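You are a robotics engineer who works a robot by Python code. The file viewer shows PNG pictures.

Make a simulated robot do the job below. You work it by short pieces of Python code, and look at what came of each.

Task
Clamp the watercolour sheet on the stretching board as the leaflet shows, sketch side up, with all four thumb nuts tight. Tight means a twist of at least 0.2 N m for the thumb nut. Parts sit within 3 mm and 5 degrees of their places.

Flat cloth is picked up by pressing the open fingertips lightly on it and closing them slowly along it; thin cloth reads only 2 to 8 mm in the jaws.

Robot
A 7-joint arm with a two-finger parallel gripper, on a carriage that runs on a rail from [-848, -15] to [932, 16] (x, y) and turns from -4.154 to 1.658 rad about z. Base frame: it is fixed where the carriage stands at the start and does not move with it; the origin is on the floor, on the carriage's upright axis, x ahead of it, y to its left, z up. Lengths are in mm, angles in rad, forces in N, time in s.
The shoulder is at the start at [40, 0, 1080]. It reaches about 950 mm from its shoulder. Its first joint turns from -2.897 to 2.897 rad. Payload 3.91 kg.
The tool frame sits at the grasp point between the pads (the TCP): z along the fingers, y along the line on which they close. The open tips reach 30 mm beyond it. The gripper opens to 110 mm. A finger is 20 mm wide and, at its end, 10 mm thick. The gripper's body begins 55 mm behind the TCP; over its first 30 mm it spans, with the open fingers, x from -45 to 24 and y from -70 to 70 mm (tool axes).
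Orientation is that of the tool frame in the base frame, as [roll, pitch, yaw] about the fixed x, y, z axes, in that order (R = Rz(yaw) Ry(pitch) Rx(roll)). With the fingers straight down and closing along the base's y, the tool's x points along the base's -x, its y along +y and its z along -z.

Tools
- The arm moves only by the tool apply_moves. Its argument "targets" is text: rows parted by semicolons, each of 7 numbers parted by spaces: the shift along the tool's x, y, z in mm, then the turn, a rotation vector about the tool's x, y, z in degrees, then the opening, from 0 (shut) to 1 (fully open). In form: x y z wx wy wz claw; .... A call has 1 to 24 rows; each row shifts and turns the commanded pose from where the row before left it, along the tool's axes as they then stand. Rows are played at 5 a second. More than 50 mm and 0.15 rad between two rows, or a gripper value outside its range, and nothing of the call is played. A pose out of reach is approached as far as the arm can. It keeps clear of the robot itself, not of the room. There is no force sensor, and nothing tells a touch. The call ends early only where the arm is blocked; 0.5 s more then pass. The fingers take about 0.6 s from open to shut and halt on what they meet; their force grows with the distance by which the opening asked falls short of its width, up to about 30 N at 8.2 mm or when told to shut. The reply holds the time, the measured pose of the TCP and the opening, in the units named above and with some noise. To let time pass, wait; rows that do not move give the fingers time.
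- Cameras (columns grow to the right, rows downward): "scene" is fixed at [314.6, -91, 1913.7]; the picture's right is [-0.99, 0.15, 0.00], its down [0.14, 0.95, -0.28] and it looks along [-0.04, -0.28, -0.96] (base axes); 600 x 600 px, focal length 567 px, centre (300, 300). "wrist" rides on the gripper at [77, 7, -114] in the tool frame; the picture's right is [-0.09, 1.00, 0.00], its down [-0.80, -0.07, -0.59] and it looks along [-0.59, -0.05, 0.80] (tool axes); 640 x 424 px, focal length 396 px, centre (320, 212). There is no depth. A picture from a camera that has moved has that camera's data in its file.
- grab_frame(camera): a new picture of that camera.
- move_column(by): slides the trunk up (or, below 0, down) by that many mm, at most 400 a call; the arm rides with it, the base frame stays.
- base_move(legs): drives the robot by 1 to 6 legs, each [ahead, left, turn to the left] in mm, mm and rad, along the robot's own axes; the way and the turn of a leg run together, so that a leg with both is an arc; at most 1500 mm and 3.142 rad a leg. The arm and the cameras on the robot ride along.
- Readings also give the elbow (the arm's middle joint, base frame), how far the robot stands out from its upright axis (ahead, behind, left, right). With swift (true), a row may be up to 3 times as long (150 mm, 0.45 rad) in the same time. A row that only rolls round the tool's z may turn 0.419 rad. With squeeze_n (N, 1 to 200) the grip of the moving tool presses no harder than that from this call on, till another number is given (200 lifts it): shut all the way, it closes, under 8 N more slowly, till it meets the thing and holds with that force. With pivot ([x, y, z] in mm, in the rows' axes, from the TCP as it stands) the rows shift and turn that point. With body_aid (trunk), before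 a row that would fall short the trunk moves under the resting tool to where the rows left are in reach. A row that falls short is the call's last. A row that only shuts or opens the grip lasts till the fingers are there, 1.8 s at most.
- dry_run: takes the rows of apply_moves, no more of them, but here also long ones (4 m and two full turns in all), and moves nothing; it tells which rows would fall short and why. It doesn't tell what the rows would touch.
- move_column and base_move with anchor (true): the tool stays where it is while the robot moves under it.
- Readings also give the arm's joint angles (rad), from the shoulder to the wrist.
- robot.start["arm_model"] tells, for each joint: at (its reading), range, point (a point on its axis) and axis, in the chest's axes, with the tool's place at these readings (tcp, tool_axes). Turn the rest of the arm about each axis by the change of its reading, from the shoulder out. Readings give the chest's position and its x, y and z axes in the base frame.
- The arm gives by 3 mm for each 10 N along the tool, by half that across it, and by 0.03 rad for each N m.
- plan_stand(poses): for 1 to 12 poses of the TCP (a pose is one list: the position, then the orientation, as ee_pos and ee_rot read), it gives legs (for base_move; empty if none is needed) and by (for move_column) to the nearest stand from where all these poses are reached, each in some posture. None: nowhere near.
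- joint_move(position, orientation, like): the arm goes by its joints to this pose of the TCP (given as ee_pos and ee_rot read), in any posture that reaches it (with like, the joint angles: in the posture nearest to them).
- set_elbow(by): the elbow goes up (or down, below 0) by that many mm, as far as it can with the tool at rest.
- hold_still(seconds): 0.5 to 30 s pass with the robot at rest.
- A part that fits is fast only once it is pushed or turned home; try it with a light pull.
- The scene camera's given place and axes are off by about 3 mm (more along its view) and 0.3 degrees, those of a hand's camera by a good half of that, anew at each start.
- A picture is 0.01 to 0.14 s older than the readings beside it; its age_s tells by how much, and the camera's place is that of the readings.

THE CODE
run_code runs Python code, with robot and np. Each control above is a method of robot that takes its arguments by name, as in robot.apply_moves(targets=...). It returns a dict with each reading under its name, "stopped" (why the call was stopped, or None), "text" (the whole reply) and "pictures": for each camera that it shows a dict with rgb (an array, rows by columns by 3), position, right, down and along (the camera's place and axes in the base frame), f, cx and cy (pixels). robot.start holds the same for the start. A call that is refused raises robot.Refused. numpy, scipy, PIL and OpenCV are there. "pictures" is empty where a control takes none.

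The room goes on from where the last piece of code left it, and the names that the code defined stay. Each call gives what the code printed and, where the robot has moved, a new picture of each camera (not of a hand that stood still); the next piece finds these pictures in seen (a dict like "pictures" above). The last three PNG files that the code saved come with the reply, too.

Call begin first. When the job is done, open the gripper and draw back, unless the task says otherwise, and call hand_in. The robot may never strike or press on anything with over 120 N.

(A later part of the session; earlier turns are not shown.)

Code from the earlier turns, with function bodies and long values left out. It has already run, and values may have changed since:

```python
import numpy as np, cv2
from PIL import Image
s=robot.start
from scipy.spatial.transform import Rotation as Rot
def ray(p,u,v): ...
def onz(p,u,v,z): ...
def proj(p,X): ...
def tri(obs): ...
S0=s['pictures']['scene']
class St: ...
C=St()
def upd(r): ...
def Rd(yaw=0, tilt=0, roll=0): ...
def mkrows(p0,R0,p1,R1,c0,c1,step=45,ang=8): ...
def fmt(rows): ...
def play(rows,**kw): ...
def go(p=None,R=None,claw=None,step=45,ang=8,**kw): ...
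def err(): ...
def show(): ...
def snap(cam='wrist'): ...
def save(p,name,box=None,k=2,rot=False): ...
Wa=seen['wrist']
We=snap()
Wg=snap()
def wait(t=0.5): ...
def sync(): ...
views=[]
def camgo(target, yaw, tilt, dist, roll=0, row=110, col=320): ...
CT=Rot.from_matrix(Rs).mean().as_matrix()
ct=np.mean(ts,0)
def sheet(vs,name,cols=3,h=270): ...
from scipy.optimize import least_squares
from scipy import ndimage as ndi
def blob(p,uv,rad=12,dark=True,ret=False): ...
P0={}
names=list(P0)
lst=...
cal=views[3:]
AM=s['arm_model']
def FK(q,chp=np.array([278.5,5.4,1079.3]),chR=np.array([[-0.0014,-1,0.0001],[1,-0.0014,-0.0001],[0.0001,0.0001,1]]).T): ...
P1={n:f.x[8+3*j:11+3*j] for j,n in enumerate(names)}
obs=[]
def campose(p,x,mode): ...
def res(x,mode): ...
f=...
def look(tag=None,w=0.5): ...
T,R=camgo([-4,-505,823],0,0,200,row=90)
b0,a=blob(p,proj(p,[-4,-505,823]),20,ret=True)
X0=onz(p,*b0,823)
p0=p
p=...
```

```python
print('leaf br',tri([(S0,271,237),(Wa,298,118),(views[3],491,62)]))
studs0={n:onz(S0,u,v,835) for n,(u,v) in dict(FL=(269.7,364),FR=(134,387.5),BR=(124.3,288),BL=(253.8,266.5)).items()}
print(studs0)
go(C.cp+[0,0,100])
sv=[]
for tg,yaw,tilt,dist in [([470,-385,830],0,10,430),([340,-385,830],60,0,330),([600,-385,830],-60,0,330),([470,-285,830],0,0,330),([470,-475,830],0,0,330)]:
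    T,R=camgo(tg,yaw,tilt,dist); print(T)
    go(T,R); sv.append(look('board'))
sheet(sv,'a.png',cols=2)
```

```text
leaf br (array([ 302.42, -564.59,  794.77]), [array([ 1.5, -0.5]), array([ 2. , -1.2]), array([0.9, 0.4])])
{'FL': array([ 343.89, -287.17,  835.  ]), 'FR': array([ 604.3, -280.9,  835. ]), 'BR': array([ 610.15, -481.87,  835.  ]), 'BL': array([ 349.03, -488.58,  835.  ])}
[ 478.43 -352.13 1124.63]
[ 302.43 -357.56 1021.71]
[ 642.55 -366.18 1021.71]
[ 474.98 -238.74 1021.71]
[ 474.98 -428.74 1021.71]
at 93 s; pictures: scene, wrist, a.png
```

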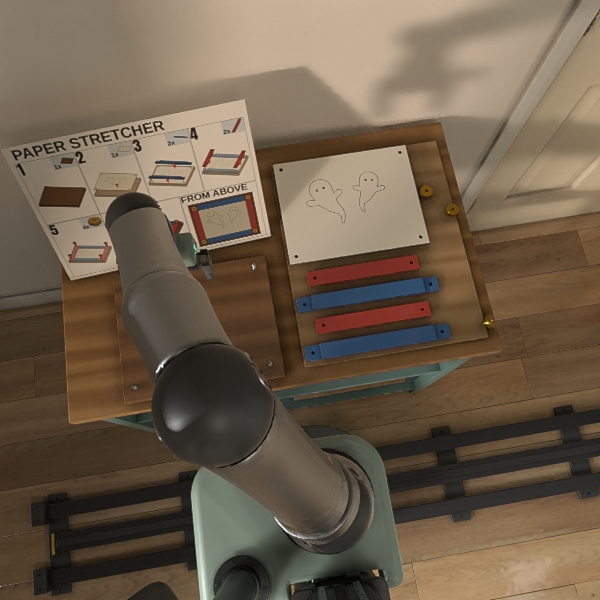

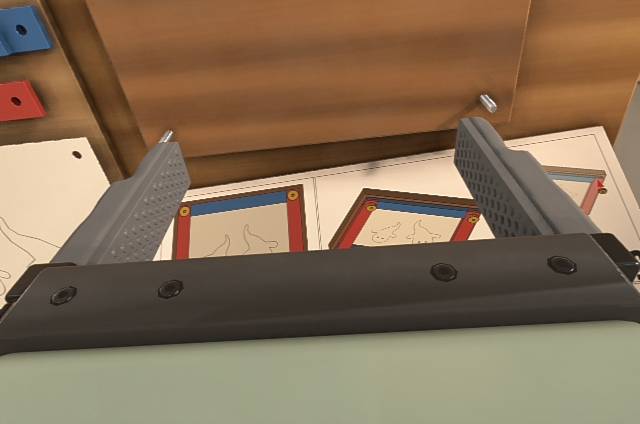

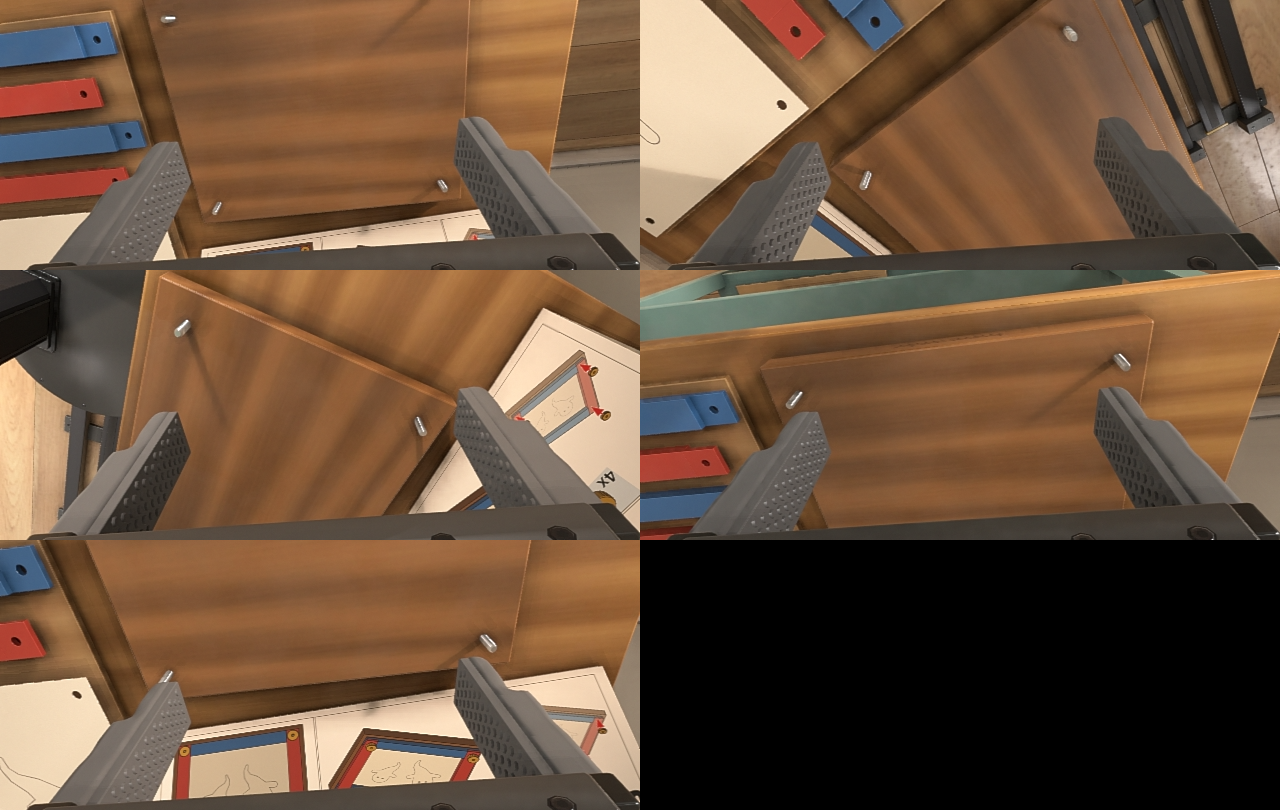

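```python
def crop(p,X,r=30,k=5):
    uv=proj(p,X); u,v=int(uv[0]),int(uv[1]); a=np.pad(p['rgb'],((200,200),(200,200),(0,0)))
    return np.array(Image.fromarray(a[v+200-r:v+200+r,u+200-r:u+200+r]).resize((2*r*k,2*r*k),Image.BICUBIC)),(u-r,v-r)
def mosaic(ims,name,cols=4):
    h,w=ims[0].shape[:2]; rows=(len(ims)+cols-1)//cols; M=np.zeros((rows*h,cols*w,3),np.uint8)
    for i,a in enumerate(ims): M[(i//cols)*h:(i//cols+1)*h,(i%cols)*w:(i%cols+1)*w]=a
    Image.fromarray(M).save(name)
stv={}
for n in ['BR','FR','FL','BL']:
    stv[n]=[]
    for yaw,tilt in [(-60,-10),(0,-10),(60,-10)]:
        T,R=camgo(studs0[n],yaw,tilt,215,row=100)
        go(T,R); stv[n].append(look('stud'+n))
    print(n,T)
mosaic([crop(p,studs0[n])[0] for n in stv for p in stv[n]],'a.png',cols=3)
```

```text
BR [ 598.48 -474.45  920.82]
FR [ 592.63 -273.48  920.82]
FL [ 332.22 -279.75  920.82]
BL [ 337.36 -481.16  920.82]
at 123 s; pictures: scene, wrist, a.png
```

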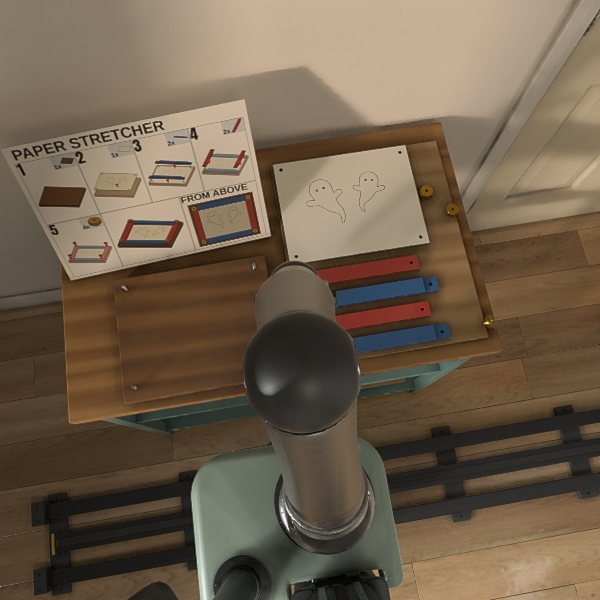

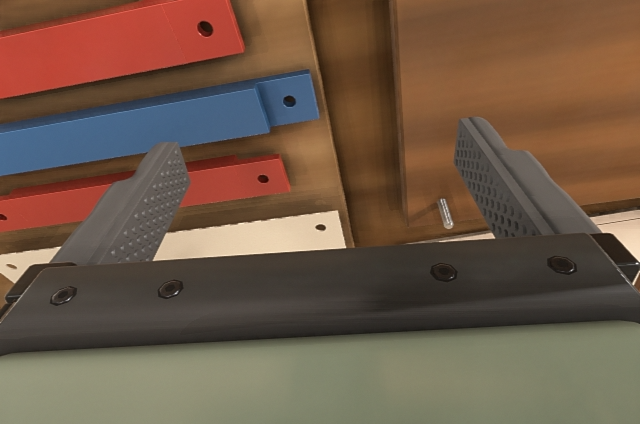

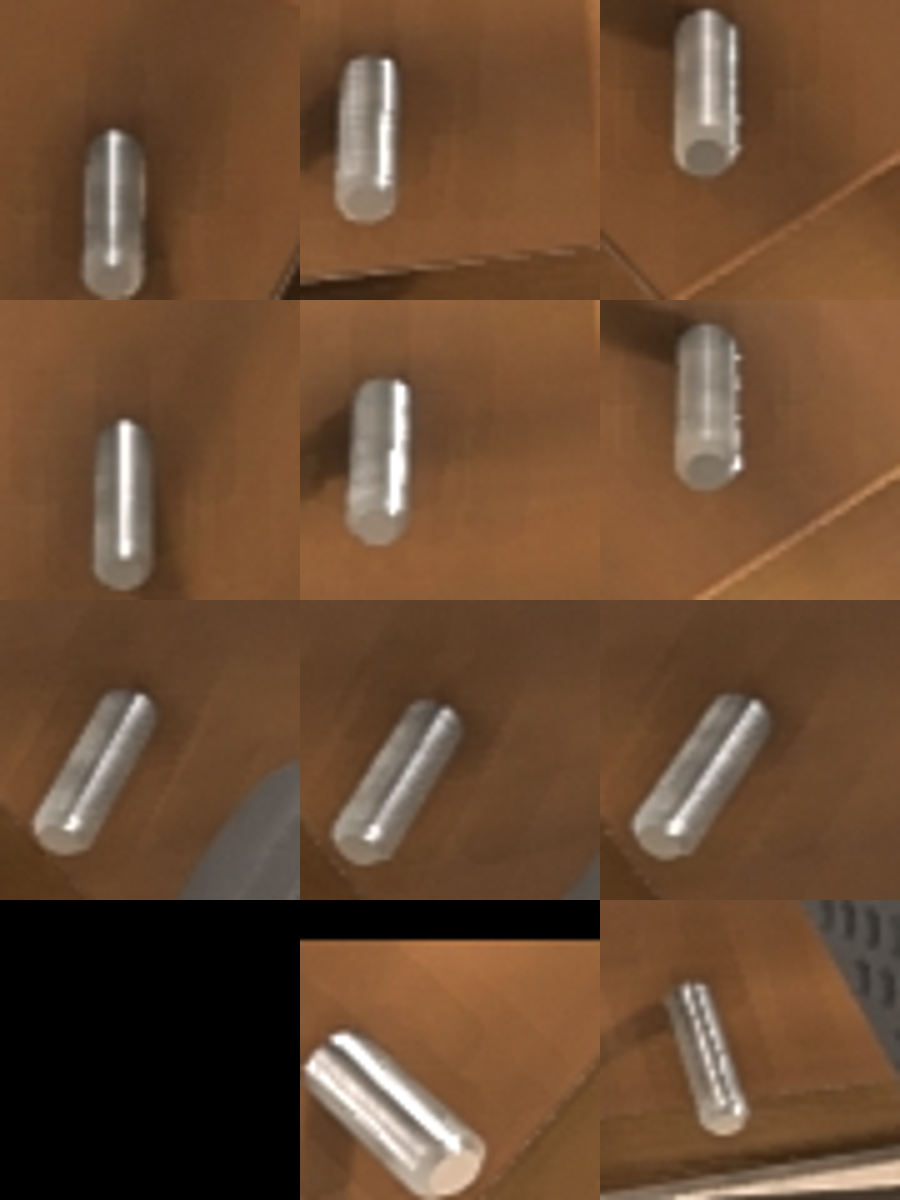

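```python
for n in stv:
    for p in stv[n]:
        tips=[p['tp']+p['tR']@np.array([a,b,30]) for a in(-10,10) for b in(-65,-55,55,65)]
        print(n,p['cp'],p['tp'],np.degrees(Rot.from_matrix(p['tR']@p['cR'].T).as_rotvec()),p['q'],'lowest tip',min(tips,key=lambda t:t[2]))
print(C.r['text'])
sheet([p for n in ['FL','BL'] for p in stv[n]],'a.png',cols=3)
```

```text
BR [ 622.41 -475.47  920.82] [ 625.5 -479.2  915.3] [-0.35  0.09 -0.16] [-1.12  0.81 -0.58  1.6   0.3   0.87  1.54] lowest tip [ 597.13 -420.7   883.71]
BR [ 610.74 -468.05  920.82] [ 611.6 -471.2  917.9] [-0.31 -0.09 -0.32] [-0.9   0.65 -0.27  1.79  0.09  0.58  0.63] lowest tip [ 546.67 -466.37  886.49]
BR [ 598.48 -474.45  920.82] [ 600.2 -478.   917.3] [-0.23  0.23 -0.28] [-0.47  0.63  0.18  1.81 -0.07  0.55 -0.39] lowest tip [ 628.84 -419.66  885.67]
FR [ 616.56 -274.5   920.82] [ 618.9 -278.2  914.2] [-0.4   0.06 -0.09] [-1.58  0.58 -0.66  2.09  0.28  0.67  1.81] lowest tip [ 590.48 -219.76  882.54]
FR [ 604.89 -267.08  920.82] [ 607.7 -272.   916.4] [-0.26  0.09 -0.29] [-1.38  0.42 -0.39  2.25  0.01  0.41  1.01] lowest tip [ 672.67 -267.83  885.  ]
FR [ 592.63 -273.48  920.82] [ 595.4 -277.6  916.1] [-0.17  0.   -0.03] [-0.78  0.36  0.14  2.32 -0.1   0.29 -0.05] lowest tip [ 623.91 -219.09  884.65]
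FL [ 356.15 -280.77  920.82] [ 455.9 -283.   917.9] [-0.12  0.49 48.04] [-1.23  0.26 -0.54  2.56 -0.06  0.26  0.97] lowest tip [ 520.24 -292.1   886.23]
FL [ 344.48 -273.35  920.82] [ 454.3 -284.2  918.2] [ 0.23  0.3  -8.47] [-1.18  0.25 -0.5   2.56 -0.05  0.25  0.89] lowest tip [ 519.12 -289.05  886.58]
FL [ 332.22 -279.75  920.82] [ 455.4 -286.6  918.7] [  0.04   0.26 -64.78] [-1.14  0.24 -0.47  2.56 -0.06  0.24  0.83] lowest tip [ 520.46 -287.3   887.2 ]
BL [ 361.29 -482.18  920.82] [ 284.7 -398.4  918.4] [ -0.06   0.76 -64.76] [-0.91  0.61 -0.96  2.25  0.54  0.71  1.75] lowest tip [ 325.22 -347.46  886.96]
BL [ 349.62 -474.76  920.82] [ 284.4 -384.6  918.4] [ -0.22   0.61 -64.97] [-0.79  0.4  -0.74  2.4   0.24  0.39  1.01] lowest tip [ 315.77 -441.46  886.66]
BL [ 337.36 -481.16  920.82] [ 273.9 -376.2  920.1] [ -0.27   0.71 -64.81] [-0.21  0.26 -0.21  2.49  0.12  0.23 -0.03] lowest tip [ 338.67 -376.95  888.02]
time_s: 122.6
ee_pos: [273.9, -376.2, 920.1]
ee_rot: [-3.129, 0.173, 1.489]
finger_gap: 110.0
joint angles: [-0.206, 0.26, -0.211, 2.489, 0.12, 0.229, -0.03]
elbow: [297.3, -167.4, 1438.9]
trunk travel left (down, up): [-525.0, 65.0]
robot x, y, heading: [280.4, 5.2, -1.571]
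stands out: [417.0, 209.0, 866.0, 1338.0]
chest position: [278.3, 4.0, 1080.8]
chest axes: [[-0.0014, -1.0, 0.0], [1.0, -0.0014, 0.0], [0.0, 0.0, 1.0]]
at 123 s; pictures: a.png
```

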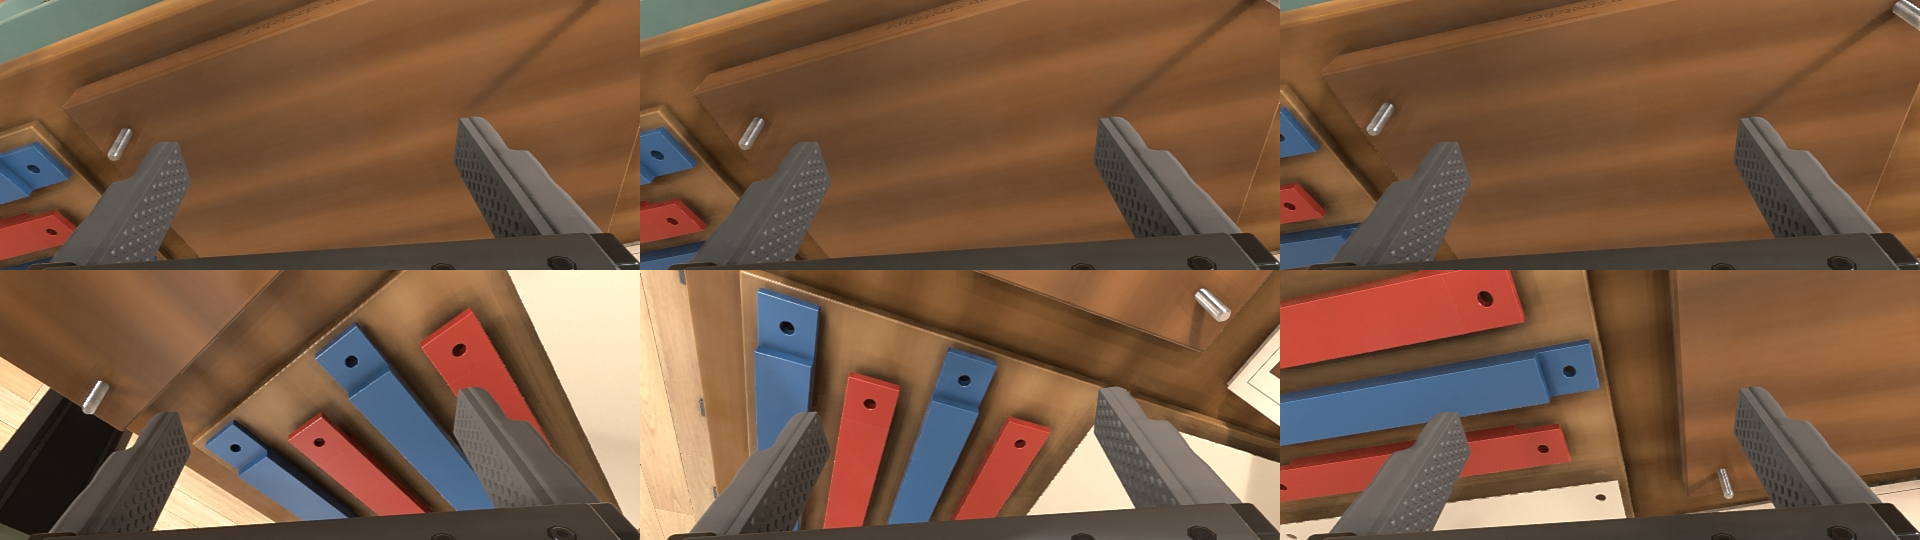

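```python
class Short(Exception): pass
def play(rows,check=True,tol=9,**kw):
    for i in range(0,len(rows),24):
        ch=rows[i:i+24]
        if check and not all(np.allclose(x[:6],0) for x in ch):
            t=robot.dry_run(targets=fmt(ch))['text']
            if 'every row is in reach' not in t: raise Short(t)
        r=upd(robot.apply_moves(targets=fmt(ch),**kw))
        for x in ch:
            C.cp=C.cp+C.cR@np.array(x[:3]); C.cR=C.cR@Rot.from_rotvec(np.radians(x[3:6])).as_matrix(); C.claw=x[6]
        e=err(); first=r['text'].split('\n')[0]
        if r.get('stopped') or not first.startswith('time_s') or np.linalg.norm(e[0])>tol or np.linalg.norm(e[1])>3:
            print(r['text']); show(); sync(); raise Short('off plan')
    return r
sync()
go(C.cp+[0,-40,100],Rd(0)); show()
r=upd(robot.base_move(legs=[[0,-200,0]])); print(r['text'])
```

```text
t 123.6 p [ 273.5 -415.1 1019.1] cmd [ 273.9 -416.2 1020.1] err [-0.4  1.1 -1. ] [ 0.06 -0.15 -0.05] gap 110.0 q [-0.21  0.16 -0.23  2.19  0.06  0.79 -0.07]
time_s: 125.4
ee_pos: [73.8, -420.9, 1017.9]
ee_rot: [3.141, 0.002, 1.575]
finger_gap: 110.0
joint angles: [-0.208, 0.162, -0.232, 2.194, 0.056, 0.791, -0.063]
elbow: [87.5, -134.6, 1450.0]
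trunk travel left (down, up): [-525.0, 65.0]
robot x, y, heading: [78.0, 0.6, -1.567]
stands out: [468.0, 209.0, 1069.0, 1135.0]
chest position: [74.6, 1.1, 1079.2]
chest axes: [[0.002, -1.0, -0.0002], [1.0, 0.002, -0.0001], [0.0001, -0.0002, 1.0]]
at 125 s; pictures: scene, wrist
```

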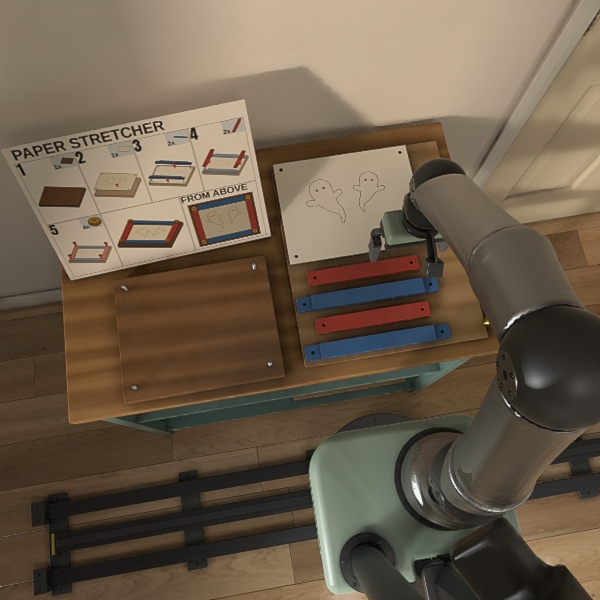

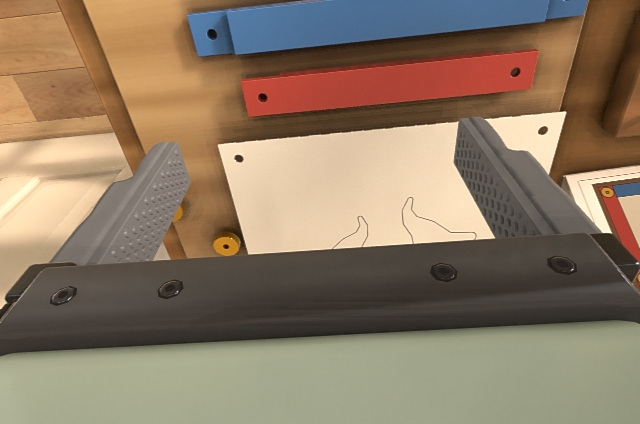

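```python
LOG=[]; C.stand=1
def upd(r):
    C.r=r; C.p=np.array(r['ee_pos'],float); C.R=Rot.from_euler('xyz',r['ee_rot']).as_matrix(); C.gap=r['finger_gap']; C.q=np.array(r['joint angles'])
    if r.get('stopped'): print('STOPPED:',r['stopped'])
    if not LOG or np.abs(LOG[-1]['p']-C.p).max()>0.25:
        LOG.append(dict(stand=C.stand,p=C.p.copy(),R=C.R.copy(),q=C.q.copy(),ch=np.array(r['chest position']),cR=np.array(r['chest axes']).T))
    return r
for p in views: p['stand']=0
def look(tag=None,w=0.5):
    if w: wait(w)
    p=snap(); p['tp']=C.p.copy(); p['tR']=C.R.copy(); p['q']=C.q.copy(); p['gap']=C.gap; p['tag']=tag; p['cp']=C.cp.copy(); p['cR']=C.cR.copy(); p['stand']=C.stand
    p['ch']=np.array(C.r['chest position'])
    views.append(p); return p
sync(); look('a')
go([400,-400,1000],Rd(30))
stv2={}
for n,yaws in [('BL',(-30,30,90)),('FL',(120,70,20)),('FR',(20,70,120)),('BR',(100,50,0))]:
    stv2[n]=[]
    for yaw in yaws:
        T,R=camgo(studs0[n],yaw,-5,215,row=100)
        try:
            go(T,R); stv2[n].append(look('stud'+n))
        except Short as e: print(n,yaw,e)
    show()
mosaic([crop(p,studs0[n])[0] for n in stv2 for p in stv2[n]],'a.png',cols=3)
```

```text
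t 136.2 p [ 341.  -484.3  922.6] cmd [ 342.75 -487.99  921.7 ] err [-1.75  3.69  0.9 ] [-0.09  0.13 -0.1 ] gap 110.0 q [-0.17  0.64  0.44  1.83 -0.29  0.69 -0.82]
t 142.9 p [ 342.2 -277.9  922.4] cmd [ 342.3  -281.06  921.7 ] err [-0.1   3.16  0.7 ] [-0.05  0.02 -0.22] gap 110.0 q [-0.82  0.3   0.05  2.38 -0.15  0.39  0.67]
t 149.5 p [ 598.5 -280.9  923. ] cmd [ 598.57 -283.53  921.7 ] err [-0.07  2.63  1.3 ] [-0.16 -0.01 -0.01] gap 110.0 q [-0.72  0.79  0.58  1.61 -0.45  0.83 -0.65]
t 156.0 p [ 611.2 -473.5  924.1] cmd [ 610.74 -475.59  921.7 ] err [0.46 2.09 2.4 ] [-0.04 -0.09 -0.21] gap 110.0 q [-0.89  0.99  0.04  1.04 -0.11  1.05  0.97]
at 156 s; pictures: scene, wrist, a.png
```

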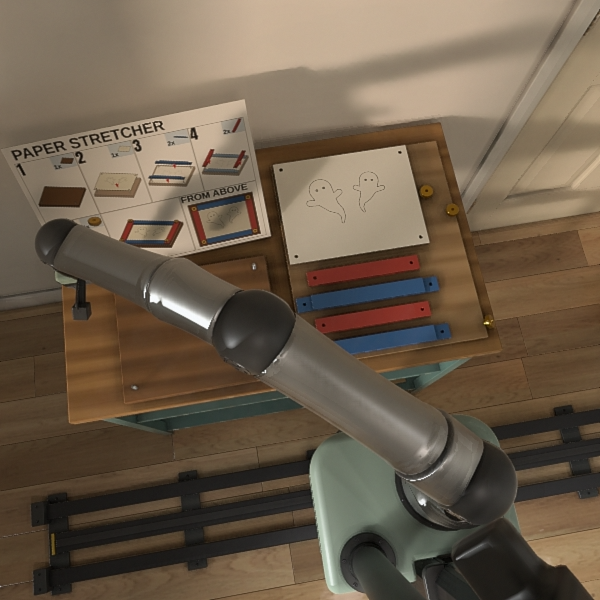

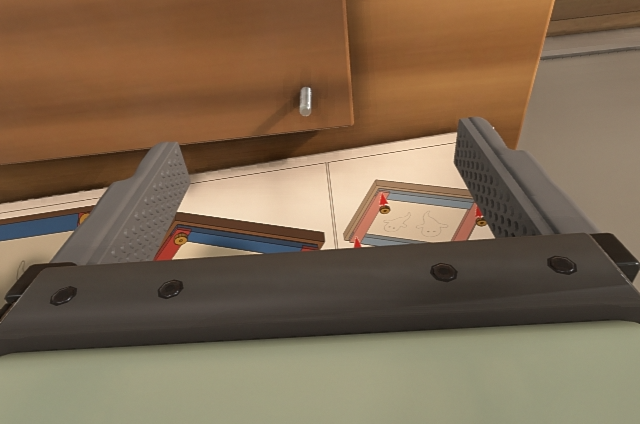

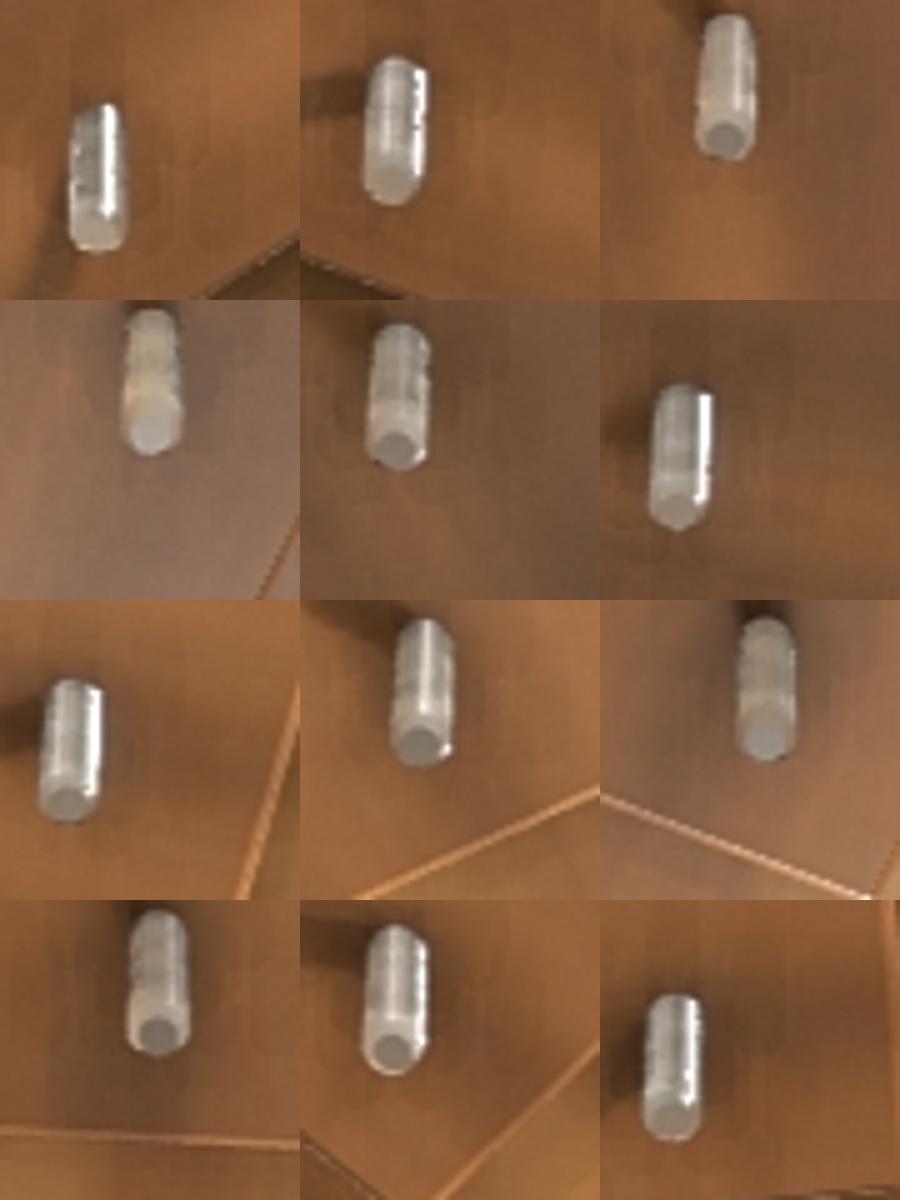

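```python
def cropuv(p,X,xy,r=30,k=5):
    uv=proj(p,X); return np.array([int(uv[0])-r+xy[0]/k,int(uv[1])-r+xy[1]/k])
OB=[]  # (view, name, uv)
t2=dict(BL=[(97,234),(92,186),(124,139)],FL=[(150,134),(96,149),(78,211)],FR=[(68,203),(119,145),(165,142)],BR=[(158,135),(93,153),(72,221)])
b2=dict(BL=[(98,128),(96,81),(128,40)],FL=[(153,34),(100,49),(84,108)],FR=[(74,104),(125,44),(167,42)],BR=[(159,35),(97,50),(74,118)])
t1=dict(BR=[(112,280),(66,203),(106,157)],FR=[(122,271),(77,226),(106,168)],FL=[(62,237),(60,247),(62,241)],BL=[None,(156,273),(123,219)])
for n in t2:
    for p,xy,xb in zip(stv2[n],t2[n],b2[n]): OB.append((p,'t'+n,cropuv(p,studs0[n],xy))); OB.append((p,'b'+n,cropuv(p,studs0[n],xb)))
    for p,xy in zip(stv[n],t1[n]):
        if xy: OB.append((p,'t'+n,cropuv(p,studs0[n],xy)))
PT={n:f.x[8+3*j:11+3*j].copy() for j,n in enumerate(names)}; PT['b2a']=np.array([-5,-305,809.])
use=[p for p in views if p['tag']!='step']+[views[15]]
for p in use:
    for n,X in list(PT.items()):
        d=(X-p['position'])@p['along']
        if d<50: continue
        uv=proj(p,X)
        if uv[1]>240: continue
        b=blob(p,uv,12)
        if b is None: b=blob(p,uv,18)
        if b is not None and np.linalg.norm(b-uv)<6: OB.append((p,n,b))
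for n in studs0: PT['t'+n]=studs0[n]+[0,0,8]; PT['b'+n]=studs0[n]-[0,0,15]
AX=np.array(AM['axis']);AX/=np.linalg.norm(AX,axis=1)[:,None];APT=np.array(AM['point']);AT=np.array(AM['at'])
def FKv(Q):
    Q=np.atleast_2d(Q); n=len(Q); R=np.tile(np.eye(3),(n,1,1)); t=np.zeros((n,3))
    for j in range(7):
        Rj=Rot.from_rotvec((Q[:,j]-AT[j])[:,None]*AX[j]).as_matrix()
        t=t+np.einsum('nij,nj->ni',R,APT[j]-Rj@APT[j]); R=R@Rj
    return R@np.array(AM['tcp'])+t, R@Rot.from_matrix(np.array(AM['tool_axes']).T).as_matrix()
CH0={0:np.array([278.4,5.0,1080,0,0,-np.pi/2-0.0014]),1:np.array([75,1,1080,0,0,-np.pi/2+0.002])}
def BA(OB,PT,use,CH0,prn=True):
    use=list({id(p):p for p in use+[o[0] for o in OB]}.values()); idx={id(p):i for i,p in enumerate(use)}
    nm=[n for n in PT if sum(o[1]==n for o in OB)>=2]; OB=[o for o in OB if o[1] in nm]
    sts=sorted(CH0); vi=np.array([idx[id(o[0])] for o in OB]); pi=np.array([nm.index(o[1]) for o in OB]); UV=np.array([o[2] for o in OB])
    Q=np.array([p['q'] for p in use]); si=np.array([sts.index(p['stand']) for p in use]); nv=len(use)
    TP=np.array([p['tp'] for p in use]);TR=np.array([p['tR'] for p in use]);CP=np.array([p['position'] for p in use]);CR=np.array([np.c_[p['right'],p['down'],p['along']] for p in use])
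    def unpack(x):
        a=0;o=[]
        for n in (7,6,6,6*len(sts),3*len(nm),7*nv): o.append(x[a:a+n]);a+=n
        return o
    def model(x):
        dq,cm,cn,ch,pts,dv=unpack(x); ch=ch.reshape(-1,6)+np.array([CH0[k] for k in sts])
        p,R=FKv(Q+dq+dv.reshape(-1,7)); cR=Rot.from_euler('xyz',ch[:,3:]).as_matrix()[si]
        p=ch[si,:3]+np.einsum('nij,nj->ni',cR,p); R=cR@R
        return p,R,cm,cn,pts.reshape(-1,3)
    def rs(x,parts=False):
        p,R,cm,cn,pts=model(x); dq,_,_,ch,_,dv=unpack(x)
        Rc=R@CT@Rot.from_rotvec(cm[3:]).as_matrix(); oc=p+R@(ct+cm[:3])
        d=np.einsum('nji,nj->ni',Rc[vi],pts[pi]-oc[vi]); ri=np.array([320,212])+396.3*d[:,:2]/d[:,2:]-UV
        rt=TP-p; rR=Rot.from_matrix(TR@R.transpose(0,2,1)).as_rotvec()
        rc=CP-(p+R@(ct+cn[:3])); rcR=Rot.from_matrix(CR@(R@CT@Rot.from_rotvec(cn[3:]).as_matrix()).transpose(0,2,1)).as_rotvec()
        if parts: return ri,rt,rR,rc,rcR
        return np.r_[ri.ravel()/0.3,rt.ravel()/0.7,rR.ravel()/0.0015,rc.ravel()/0.7,rcR.ravel()/0.0015,dv/0.0004,dq/0.003,(cm-cn)[:3]/2,(cm-cn)[3:]/0.003,(ch.reshape(-1,6)/[2,2,2,.001,.001,.002]).ravel()]
    x0=np.r_[np.zeros(19+6*len(sts)),np.concatenate([PT[n] for n in nm]),np.zeros(7*nv)]
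    F=least_squares(rs,x0,loss='soft_l1',f_scale=2,x_scale='jac',max_nfev=25)
    dq,cm,cn,ch,pts,dv=unpack(F.x); ri,rt,rR,rc,rcR=rs(F.x,True)
    J=F.jac; sd=unpack(np.sqrt(np.diag(np.linalg.inv(J.T@J))))
    if prn:
        print('img',ri.std(0),'tool',rt.std(0),rR.std(0)*1e3,'cam',rc.std(0),rcR.std(0)*1e3,'dv',dv.std()*1e3)
        print('dq',dq*1e3,'cm',cm[:3],np.degrees(cm[3:]),'+-',sd[1][:3],np.degrees(sd[1][3:]),'cn',cn[:3],np.degrees(cn[3:])); print('ch',ch.reshape(-1,6)*[1,1,1,1e3,1e3,1e3])
        for j,n in enumerate(nm): print(n,pts[3*j:3*j+3],sd[4][3*j:3*j+3],(pi==j).sum())
        print('big',[(vi[k],OB[k][1],ri[k]) for k in range(len(OB)) if np.abs(ri[k]).max()>1.2])
    return dict(dq=dq,cm=cm,cn=cn,ch={k:CH0[k]+ch.reshape(-1,6)[i] for i,k in enumerate(sts)},pts={n:pts[3*j:3*j+3] for j,n in enumerate(nm)})
import time;t0=time.time()
K=BA(OB,PT,use,CH0); print(time.time()-t0)
```

```text
img [0.15 0.13] tool [0.63 0.61 0.56] [1.05 0.92 1.13] cam [0.52 0.6  0.66] [0.87 0.97 0.98] dv 0.23659909408078922
dq [-0.48  0.04 -0.69  0.25  0.69 -0.35 -0.56] cm [-0.22  1.1  -0.26] [-0.02  0.15 -0.09] +- [0.25 0.16 0.63] [0.05 0.03 0.03] cn [ 0.25  0.21 -0.27] [-0.07  0.08 -0.03]
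ch [[-0.68  0.03  0.24  0.09  0.1   0.03]
 [-0.64 -0.62  0.53 -0.35 -0.18  0.13]]
sFL [  -4.11 -505.21  824.5 ] [0.19 0.23 0.65] 10
sFR [ 255.73 -500.67  824.74] [0.16 0.17 0.6 ] 11
sBR [ 258.9  -700.19  825.49] [0.3  0.43 0.7 ] 6
sBL [  -0.4  -705.14  824.54] [0.41 0.6  0.94] 6
r1a [  25.25 -454.56  819.24] [0.2  0.23 0.72] 6
r1b [ 225.08 -451.09  819.57] [0.15 0.15 0.59] 13
b1a [  -5.29 -405.19  813.5 ] [0.29 0.24 0.72] 5
b1b [ 254.17 -400.7   813.35] [0.15 0.14 0.61] 10
r2a [  23.61 -354.65  819.2 ] [0.56 0.3  1.52] 3
r2b [ 223.42 -351.26  819.45] [0.15 0.15 0.58] 13
b2b [ 252.52 -300.75  813.3 ] [0.16 0.16 0.61] 7
tFL [ 337.73 -289.03  846.84] [0.16 0.15 0.63] 6
bFL [ 337.66 -288.98  823.13] [0.21 0.19 0.74] 3
tFR [ 597.47 -281.51  846.57] [0.17 0.19 0.65] 6
bFR [ 597.27 -281.33  822.97] [0.24 0.22 0.78] 3
tBR [ 603.13 -481.55  847.05] [0.17 0.19 0.66] 6
bBR [ 603.01 -481.49  823.13] [0.21 0.24 0.77] 3
tBL [ 342.81 -489.12  846.75] [0.16 0.21 0.68] 5
bBL [ 342.77 -488.91  822.97] [0.19 0.22 0.73] 3
big []
14.439838647842407
at 156 s; pictures: none, as the robot has not moved
```

```python
def fk(q=None,stand=None):
    q=C.q if q is None else q; ch=K['ch'][C.stand if stand is None else stand]
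    p,R=FKv(q+K['dq']); cR=Rot.from_euler('xyz',ch[3:]).as_matrix()
    return ch[:3]+cR@p[0], cR@R[0]
def camT():
    Rc=CT@Rot.from_rotvec(K['cm'][3:]).as_matrix()
    return dict(position=ct+K['cm'][:3],right=Rc[:,0],down=Rc[:,1],along=Rc[:,2],f=396.3,cx=320,cy=212)
def cam(p):
    tp,tR=fk(p['q'],p['stand']); c=camT()
    return dict(position=tp+tR@c['position'],right=tR@c['right'],down=tR@c['down'],along=tR@c['along'],f=396.3,cx=320,cy=212,rgb=p['rgb'],tp=tp,tR=tR)
def grid(p,box,k,name,step=10,pts=()):
    a=p['rgb'][box[1]:box[3],box[0]:box[2]]
    I=np.array(Image.fromarray(a).resize((a.shape[1]*k,a.shape[0]*k),Image.BICUBIC)).copy()
    for u in range(-(-box[0]//step)*step,box[2],step):
        x=(u-box[0])*k; cv2.line(I,(x,0),(x,8),(0,255,255),1); cv2.putText(I,str(u),(x+2,20),0,0.4,(0,255,255),1)
    for v in range(-(-box[1]//step)*step,box[3],step):
        y=(v-box[1])*k; cv2.line(I,(0,y),(8,y),(0,255,255),1); cv2.putText(I,str(v),(10,y+4),0,0.4,(0,255,255),1)
    for uv in pts:
        cv2.drawMarker(I,(int(round((uv[0]-box[0])*k)),int(round((uv[1]-box[1])*k))),(0,255,0),cv2.MARKER_CROSS,9,1)
    if name: Image.fromarray(I).save(name)
    return I
c=camT()
p=views[20]
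p=[v for v in views if v['tag']=='step'][0]
pts=[proj(c,[x,y,z]) for x in(10,-10) for y in (55,-55) for z in (30,20,10,0,-10,-20,-30)]+[proj(c,[10,y,z]) for y in (65,-65) for z in (30,20,10,0,-10,-20,-30)]
grid(p,(430,100,640,300),6,'a.png',pts=pts)
grid(p,(0,120,210,320),6,'b.png',pts=pts)
```

```text
at 156 s; pictures: a.png, b.png
```

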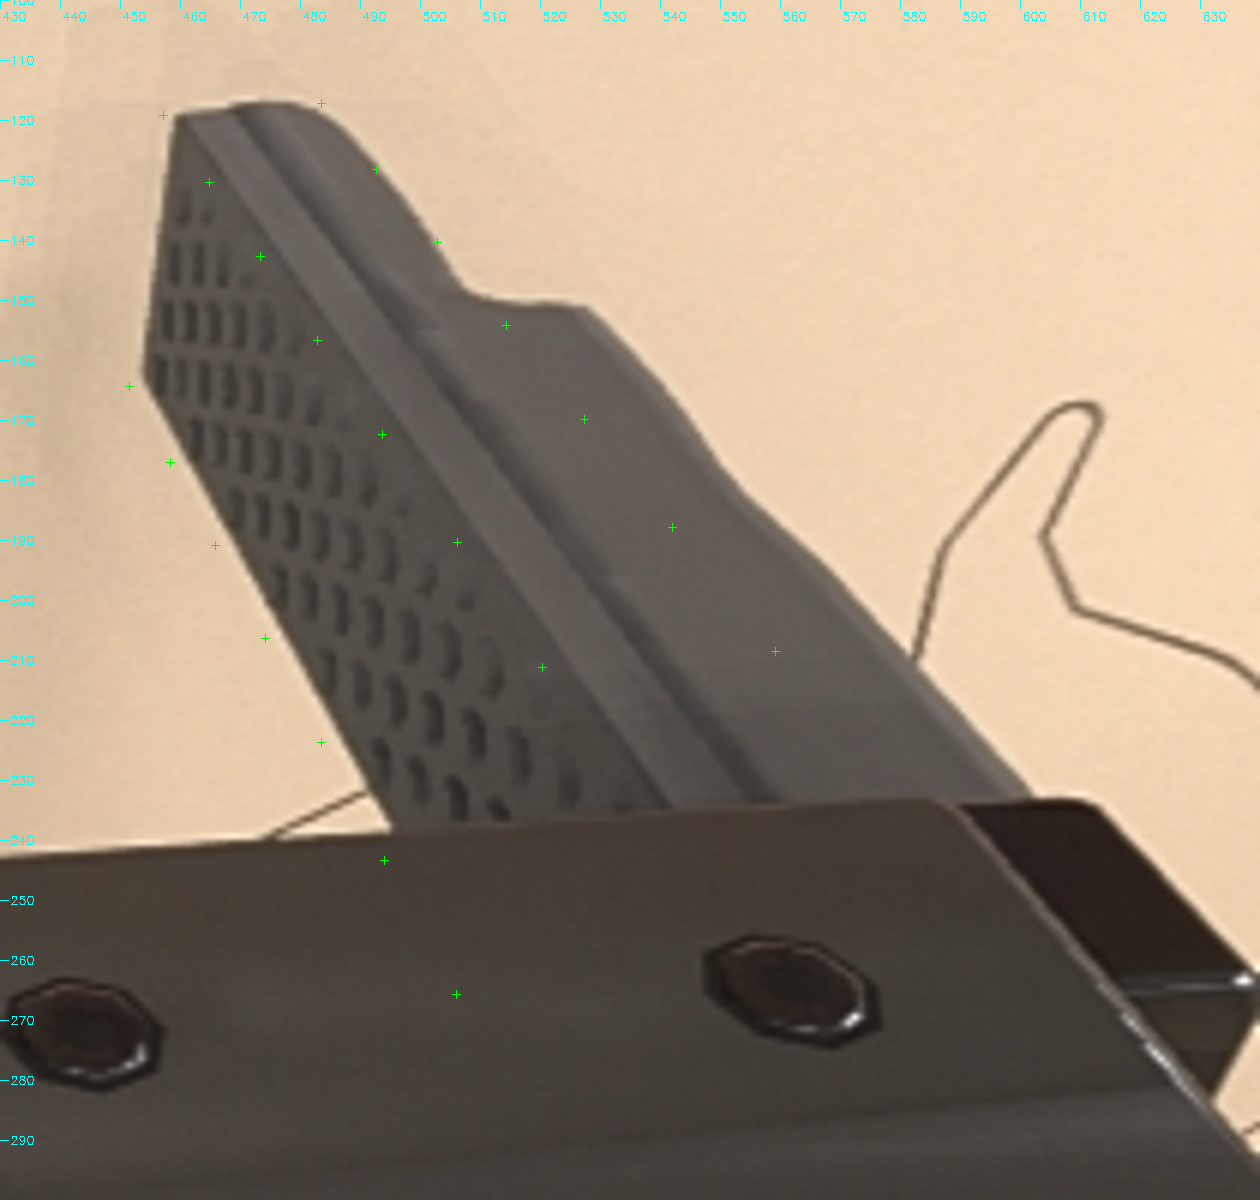

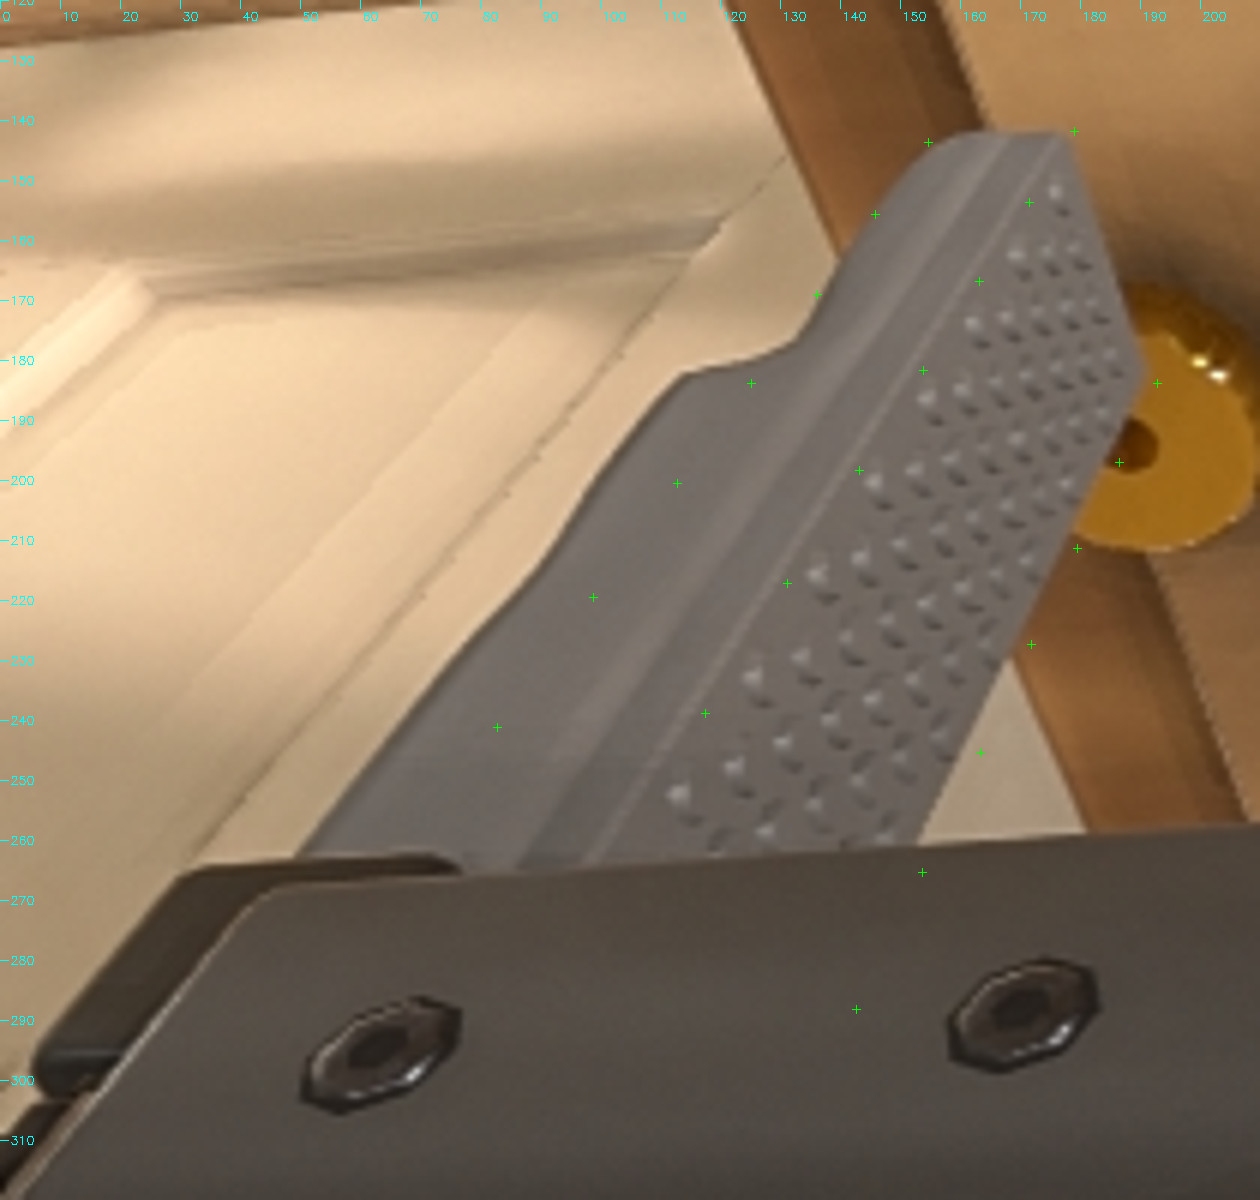

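```python
grid(We,(225,60,640,140),3,'a.png',step=20)
v6=views[9]; print(v6['tag'],v6['tp'])
for u,v in [(339,104),(472,91),(606,78)]: print('slat foot',onz(We,u,v,806.5))
p=cam(views[9]); print('sheet corner FL',onz(p,285,82,824.6))
p=cam(views[10]); print('sheet corner FR',onz(p,365.5,71,824.6))
a,b=cam(views[14]),cam(stv['BL'][0])
print('tray corner FL',tri([(cam(views[14]),25.5,57.5),(Wg,640-474/2.2,280-188/2.2)]))
print('tray corner FR',tri([(cam(stv['BL'][0]),193,172),(cam(stv['BL'][1]),101,3),(cam(sv[3]),91,106)]))
grid(stv['BL'][0],(150,30,450,220),4,'b.png',step=20)
```

```text
cal [  -2.5 -503.2  908.6]
slat foot [  39.15 -517.51  806.5 ]
slat foot [ 126.07 -515.64  806.5 ]
slat foot [ 209.51 -514.    806.5 ]
sheet corner FL [ -19.5  -490.03  824.6 ]
sheet corner FR [ 269.77 -485.85  824.6 ]
tray corner FL (array([ -98.09, -281.91,  803.59]), [array([ 0.1, -0.8]), array([-0.2,  0.6])])
tray corner FR (array([ 271.03, -275.56,  803.59]), [array([ 0.4, -0.9]), array([-0.4, -4.9]), array([-3.1,  0.7])])
at 156 s; pictures: a.png, b.png
```

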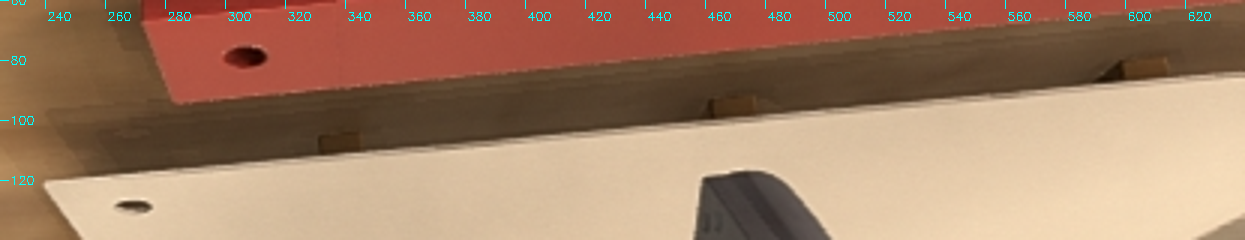

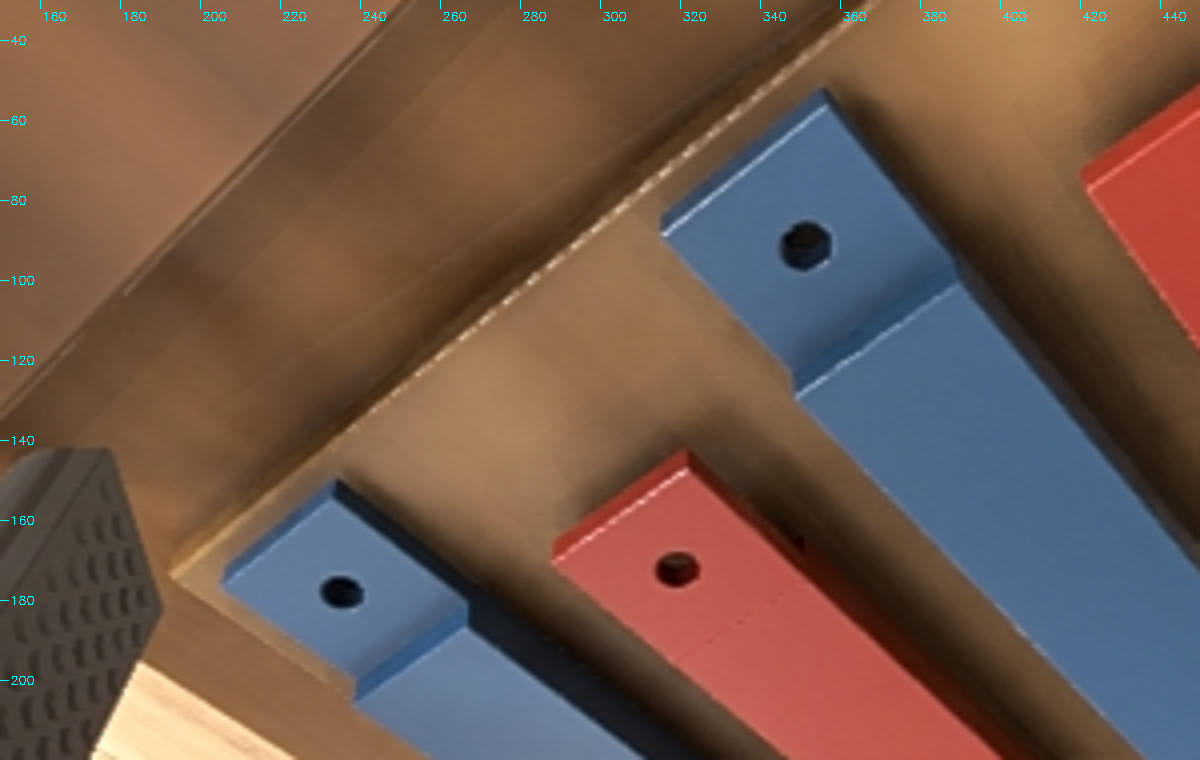

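```python
p=cam(stv['BL'][0]); A=onz(p,356.7,56,813.4);B=onz(p,315.5,88.5,813.4); print(A,B,np.linalg.norm(A-B))
def ferr():
    p,R=fk(); return p-C.cp, np.degrees(Rot.from_matrix(R@C.cR.T).as_rotvec())
def blend(a=1.0):
    e,w=ferr(); C.cp=C.cp+a*e; C.cR=Rot.from_rotvec(np.radians(w*a)).as_matrix()@C.cR
def show(tag=''):
    p,R=fk(); e=ferr(); print(tag,'t',C.r['time_s'],'fk',p,'cmd',C.cp,'err',e[0],e[1],'gap',C.gap,'q',C.q)
def settle(T,R,tol=0.6,atol=0.2,n=5,gain=0.8,W=(1,1,0.5)):
    T=np.array(T,float)
    for i in range(n):
        p,Rm=fk(); e=(p-T)*W; w=np.degrees(Rot.from_matrix(Rm@R.T).as_rotvec())
        if np.linalg.norm(e)<tol and np.linalg.norm(w)<atol: return True
        blend(gain); go(T,R)
    return False
def grip(mm,**kw):
    r=play([[0,0,0,0,0,0,float(np.clip(mm/110,0,1))]],**kw); return C.gap
wait(); blend()
PK=K['pts']
c1=(PK['r1a']+PK['r1b'])/2; yaw1=np.degrees(np.arctan2(*(PK['r1b']-PK['r1a'])[[1,0]])); print(c1,yaw1)
go([480,-400,980],Rd(30)); go([c1[0],c1[1],940],Rd(90+yaw1),claw=41/110); show()
T=np.array([c1[0],c1[1],862]); go(T); settle(T,Rd(90+yaw1)); show()
p=look('x'); save(p,'a.png',(0,0,640,280),2.2)
```

```text
[ 269.06 -414.99  813.4 ] [ 268.69 -386.13  813.4 ] 28.86683178198465
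[ 125.16 -452.82  819.4 ] 0.9971451092995095
 t 160.1 fk [ 125.3  -454.87  942.11] cmd [ 125.16 -452.82  940.  ] err [ 0.14 -2.05  2.11] [-0.17  0.13  0.25] gap 40.7 q [ 0.2   0.41  0.37  2.14 -0.25  0.63 -1.24]
 t 163.4 fk [ 125.3  -452.53  862.48] cmd [ 125.16 -452.82  862.  ] err [0.14 0.29 0.48] [-0.08  0.16  0.2 ] gap 40.7 q [ 0.12  0.58  0.28  2.16 -0.36  0.44 -1.14]
at 164 s; pictures: scene, wrist, a.png
```

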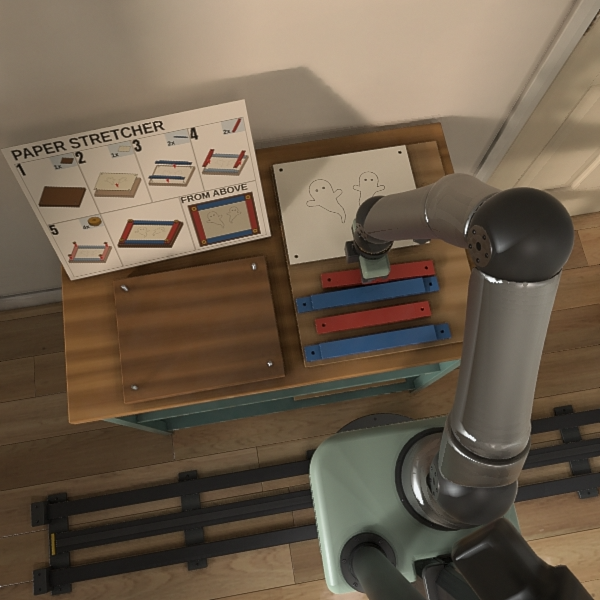

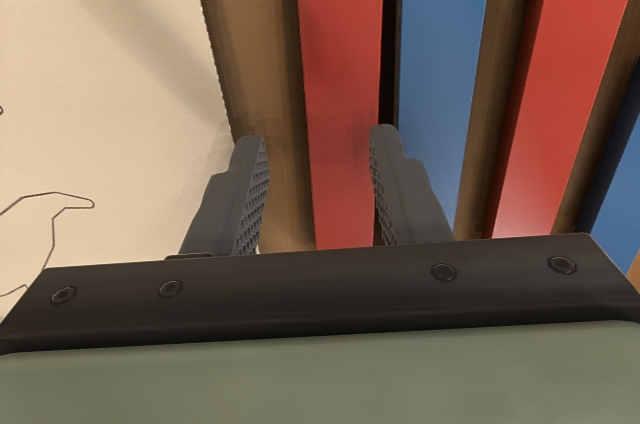

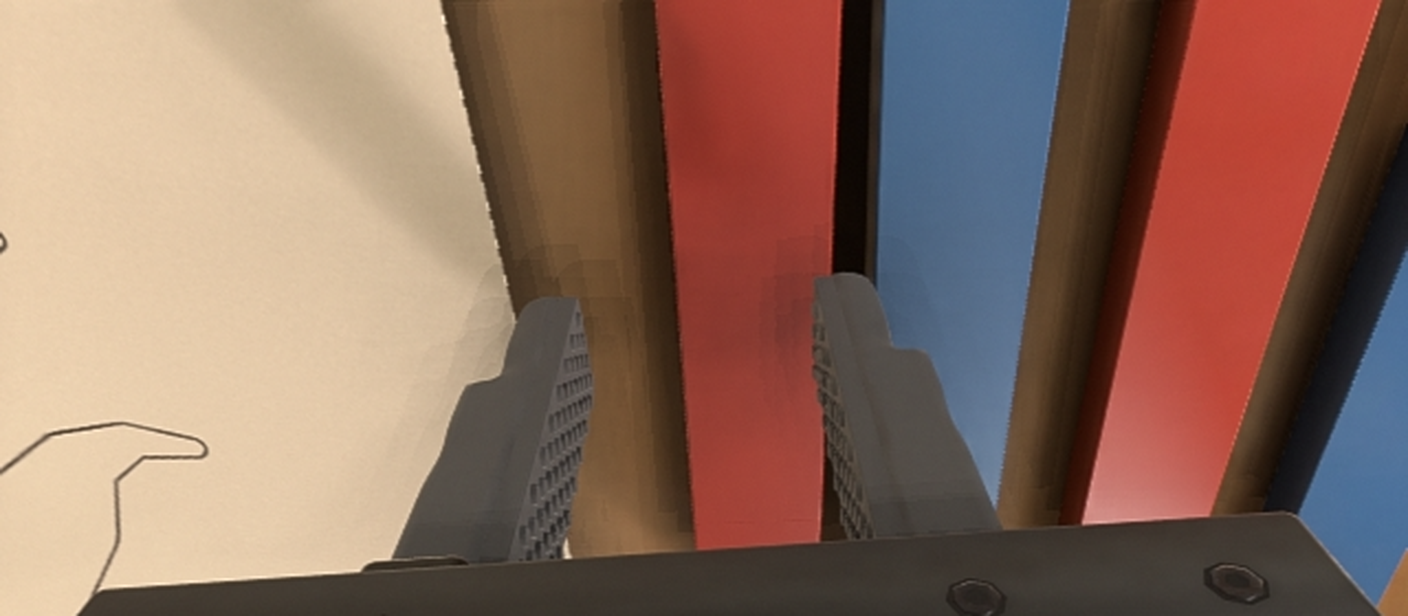

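```python
for L in LOG[-9:]: print(L['p'])
go(C.cp+[0,0,110]); grip(110)
T,R=camgo([110,-420,815],0,5,380); go(T,R); p=look('tray2'); save(p,'a.png',(0,0,640,280),2.2)
go([-100,-350,1050]); 
S1=snap('scene')
d=np.abs(S1['rgb'].astype(int)-S0['rgb']).max(2)
save(np.hstack([S0['rgb'][120:420,230:520],S1['rgb'][120:420,230:520]]),'b.png',k=3)
```

```text
[ 605.5 -476.5  923.7]
[ 611.3 -473.4  924.2]
[ 479.2 -400.9  980.5]
[ 124.7 -454.4  940.8]
[ 123.8 -454.8  861.2]
[ 124.1 -453.2  862.2]
[ 125.2 -453.1  861.5]
[ 125.3 -452.2  862.7]
[ 124.1 -451.5  861. ]
at 170 s; pictures: scene, wrist, a.png, b.png
```

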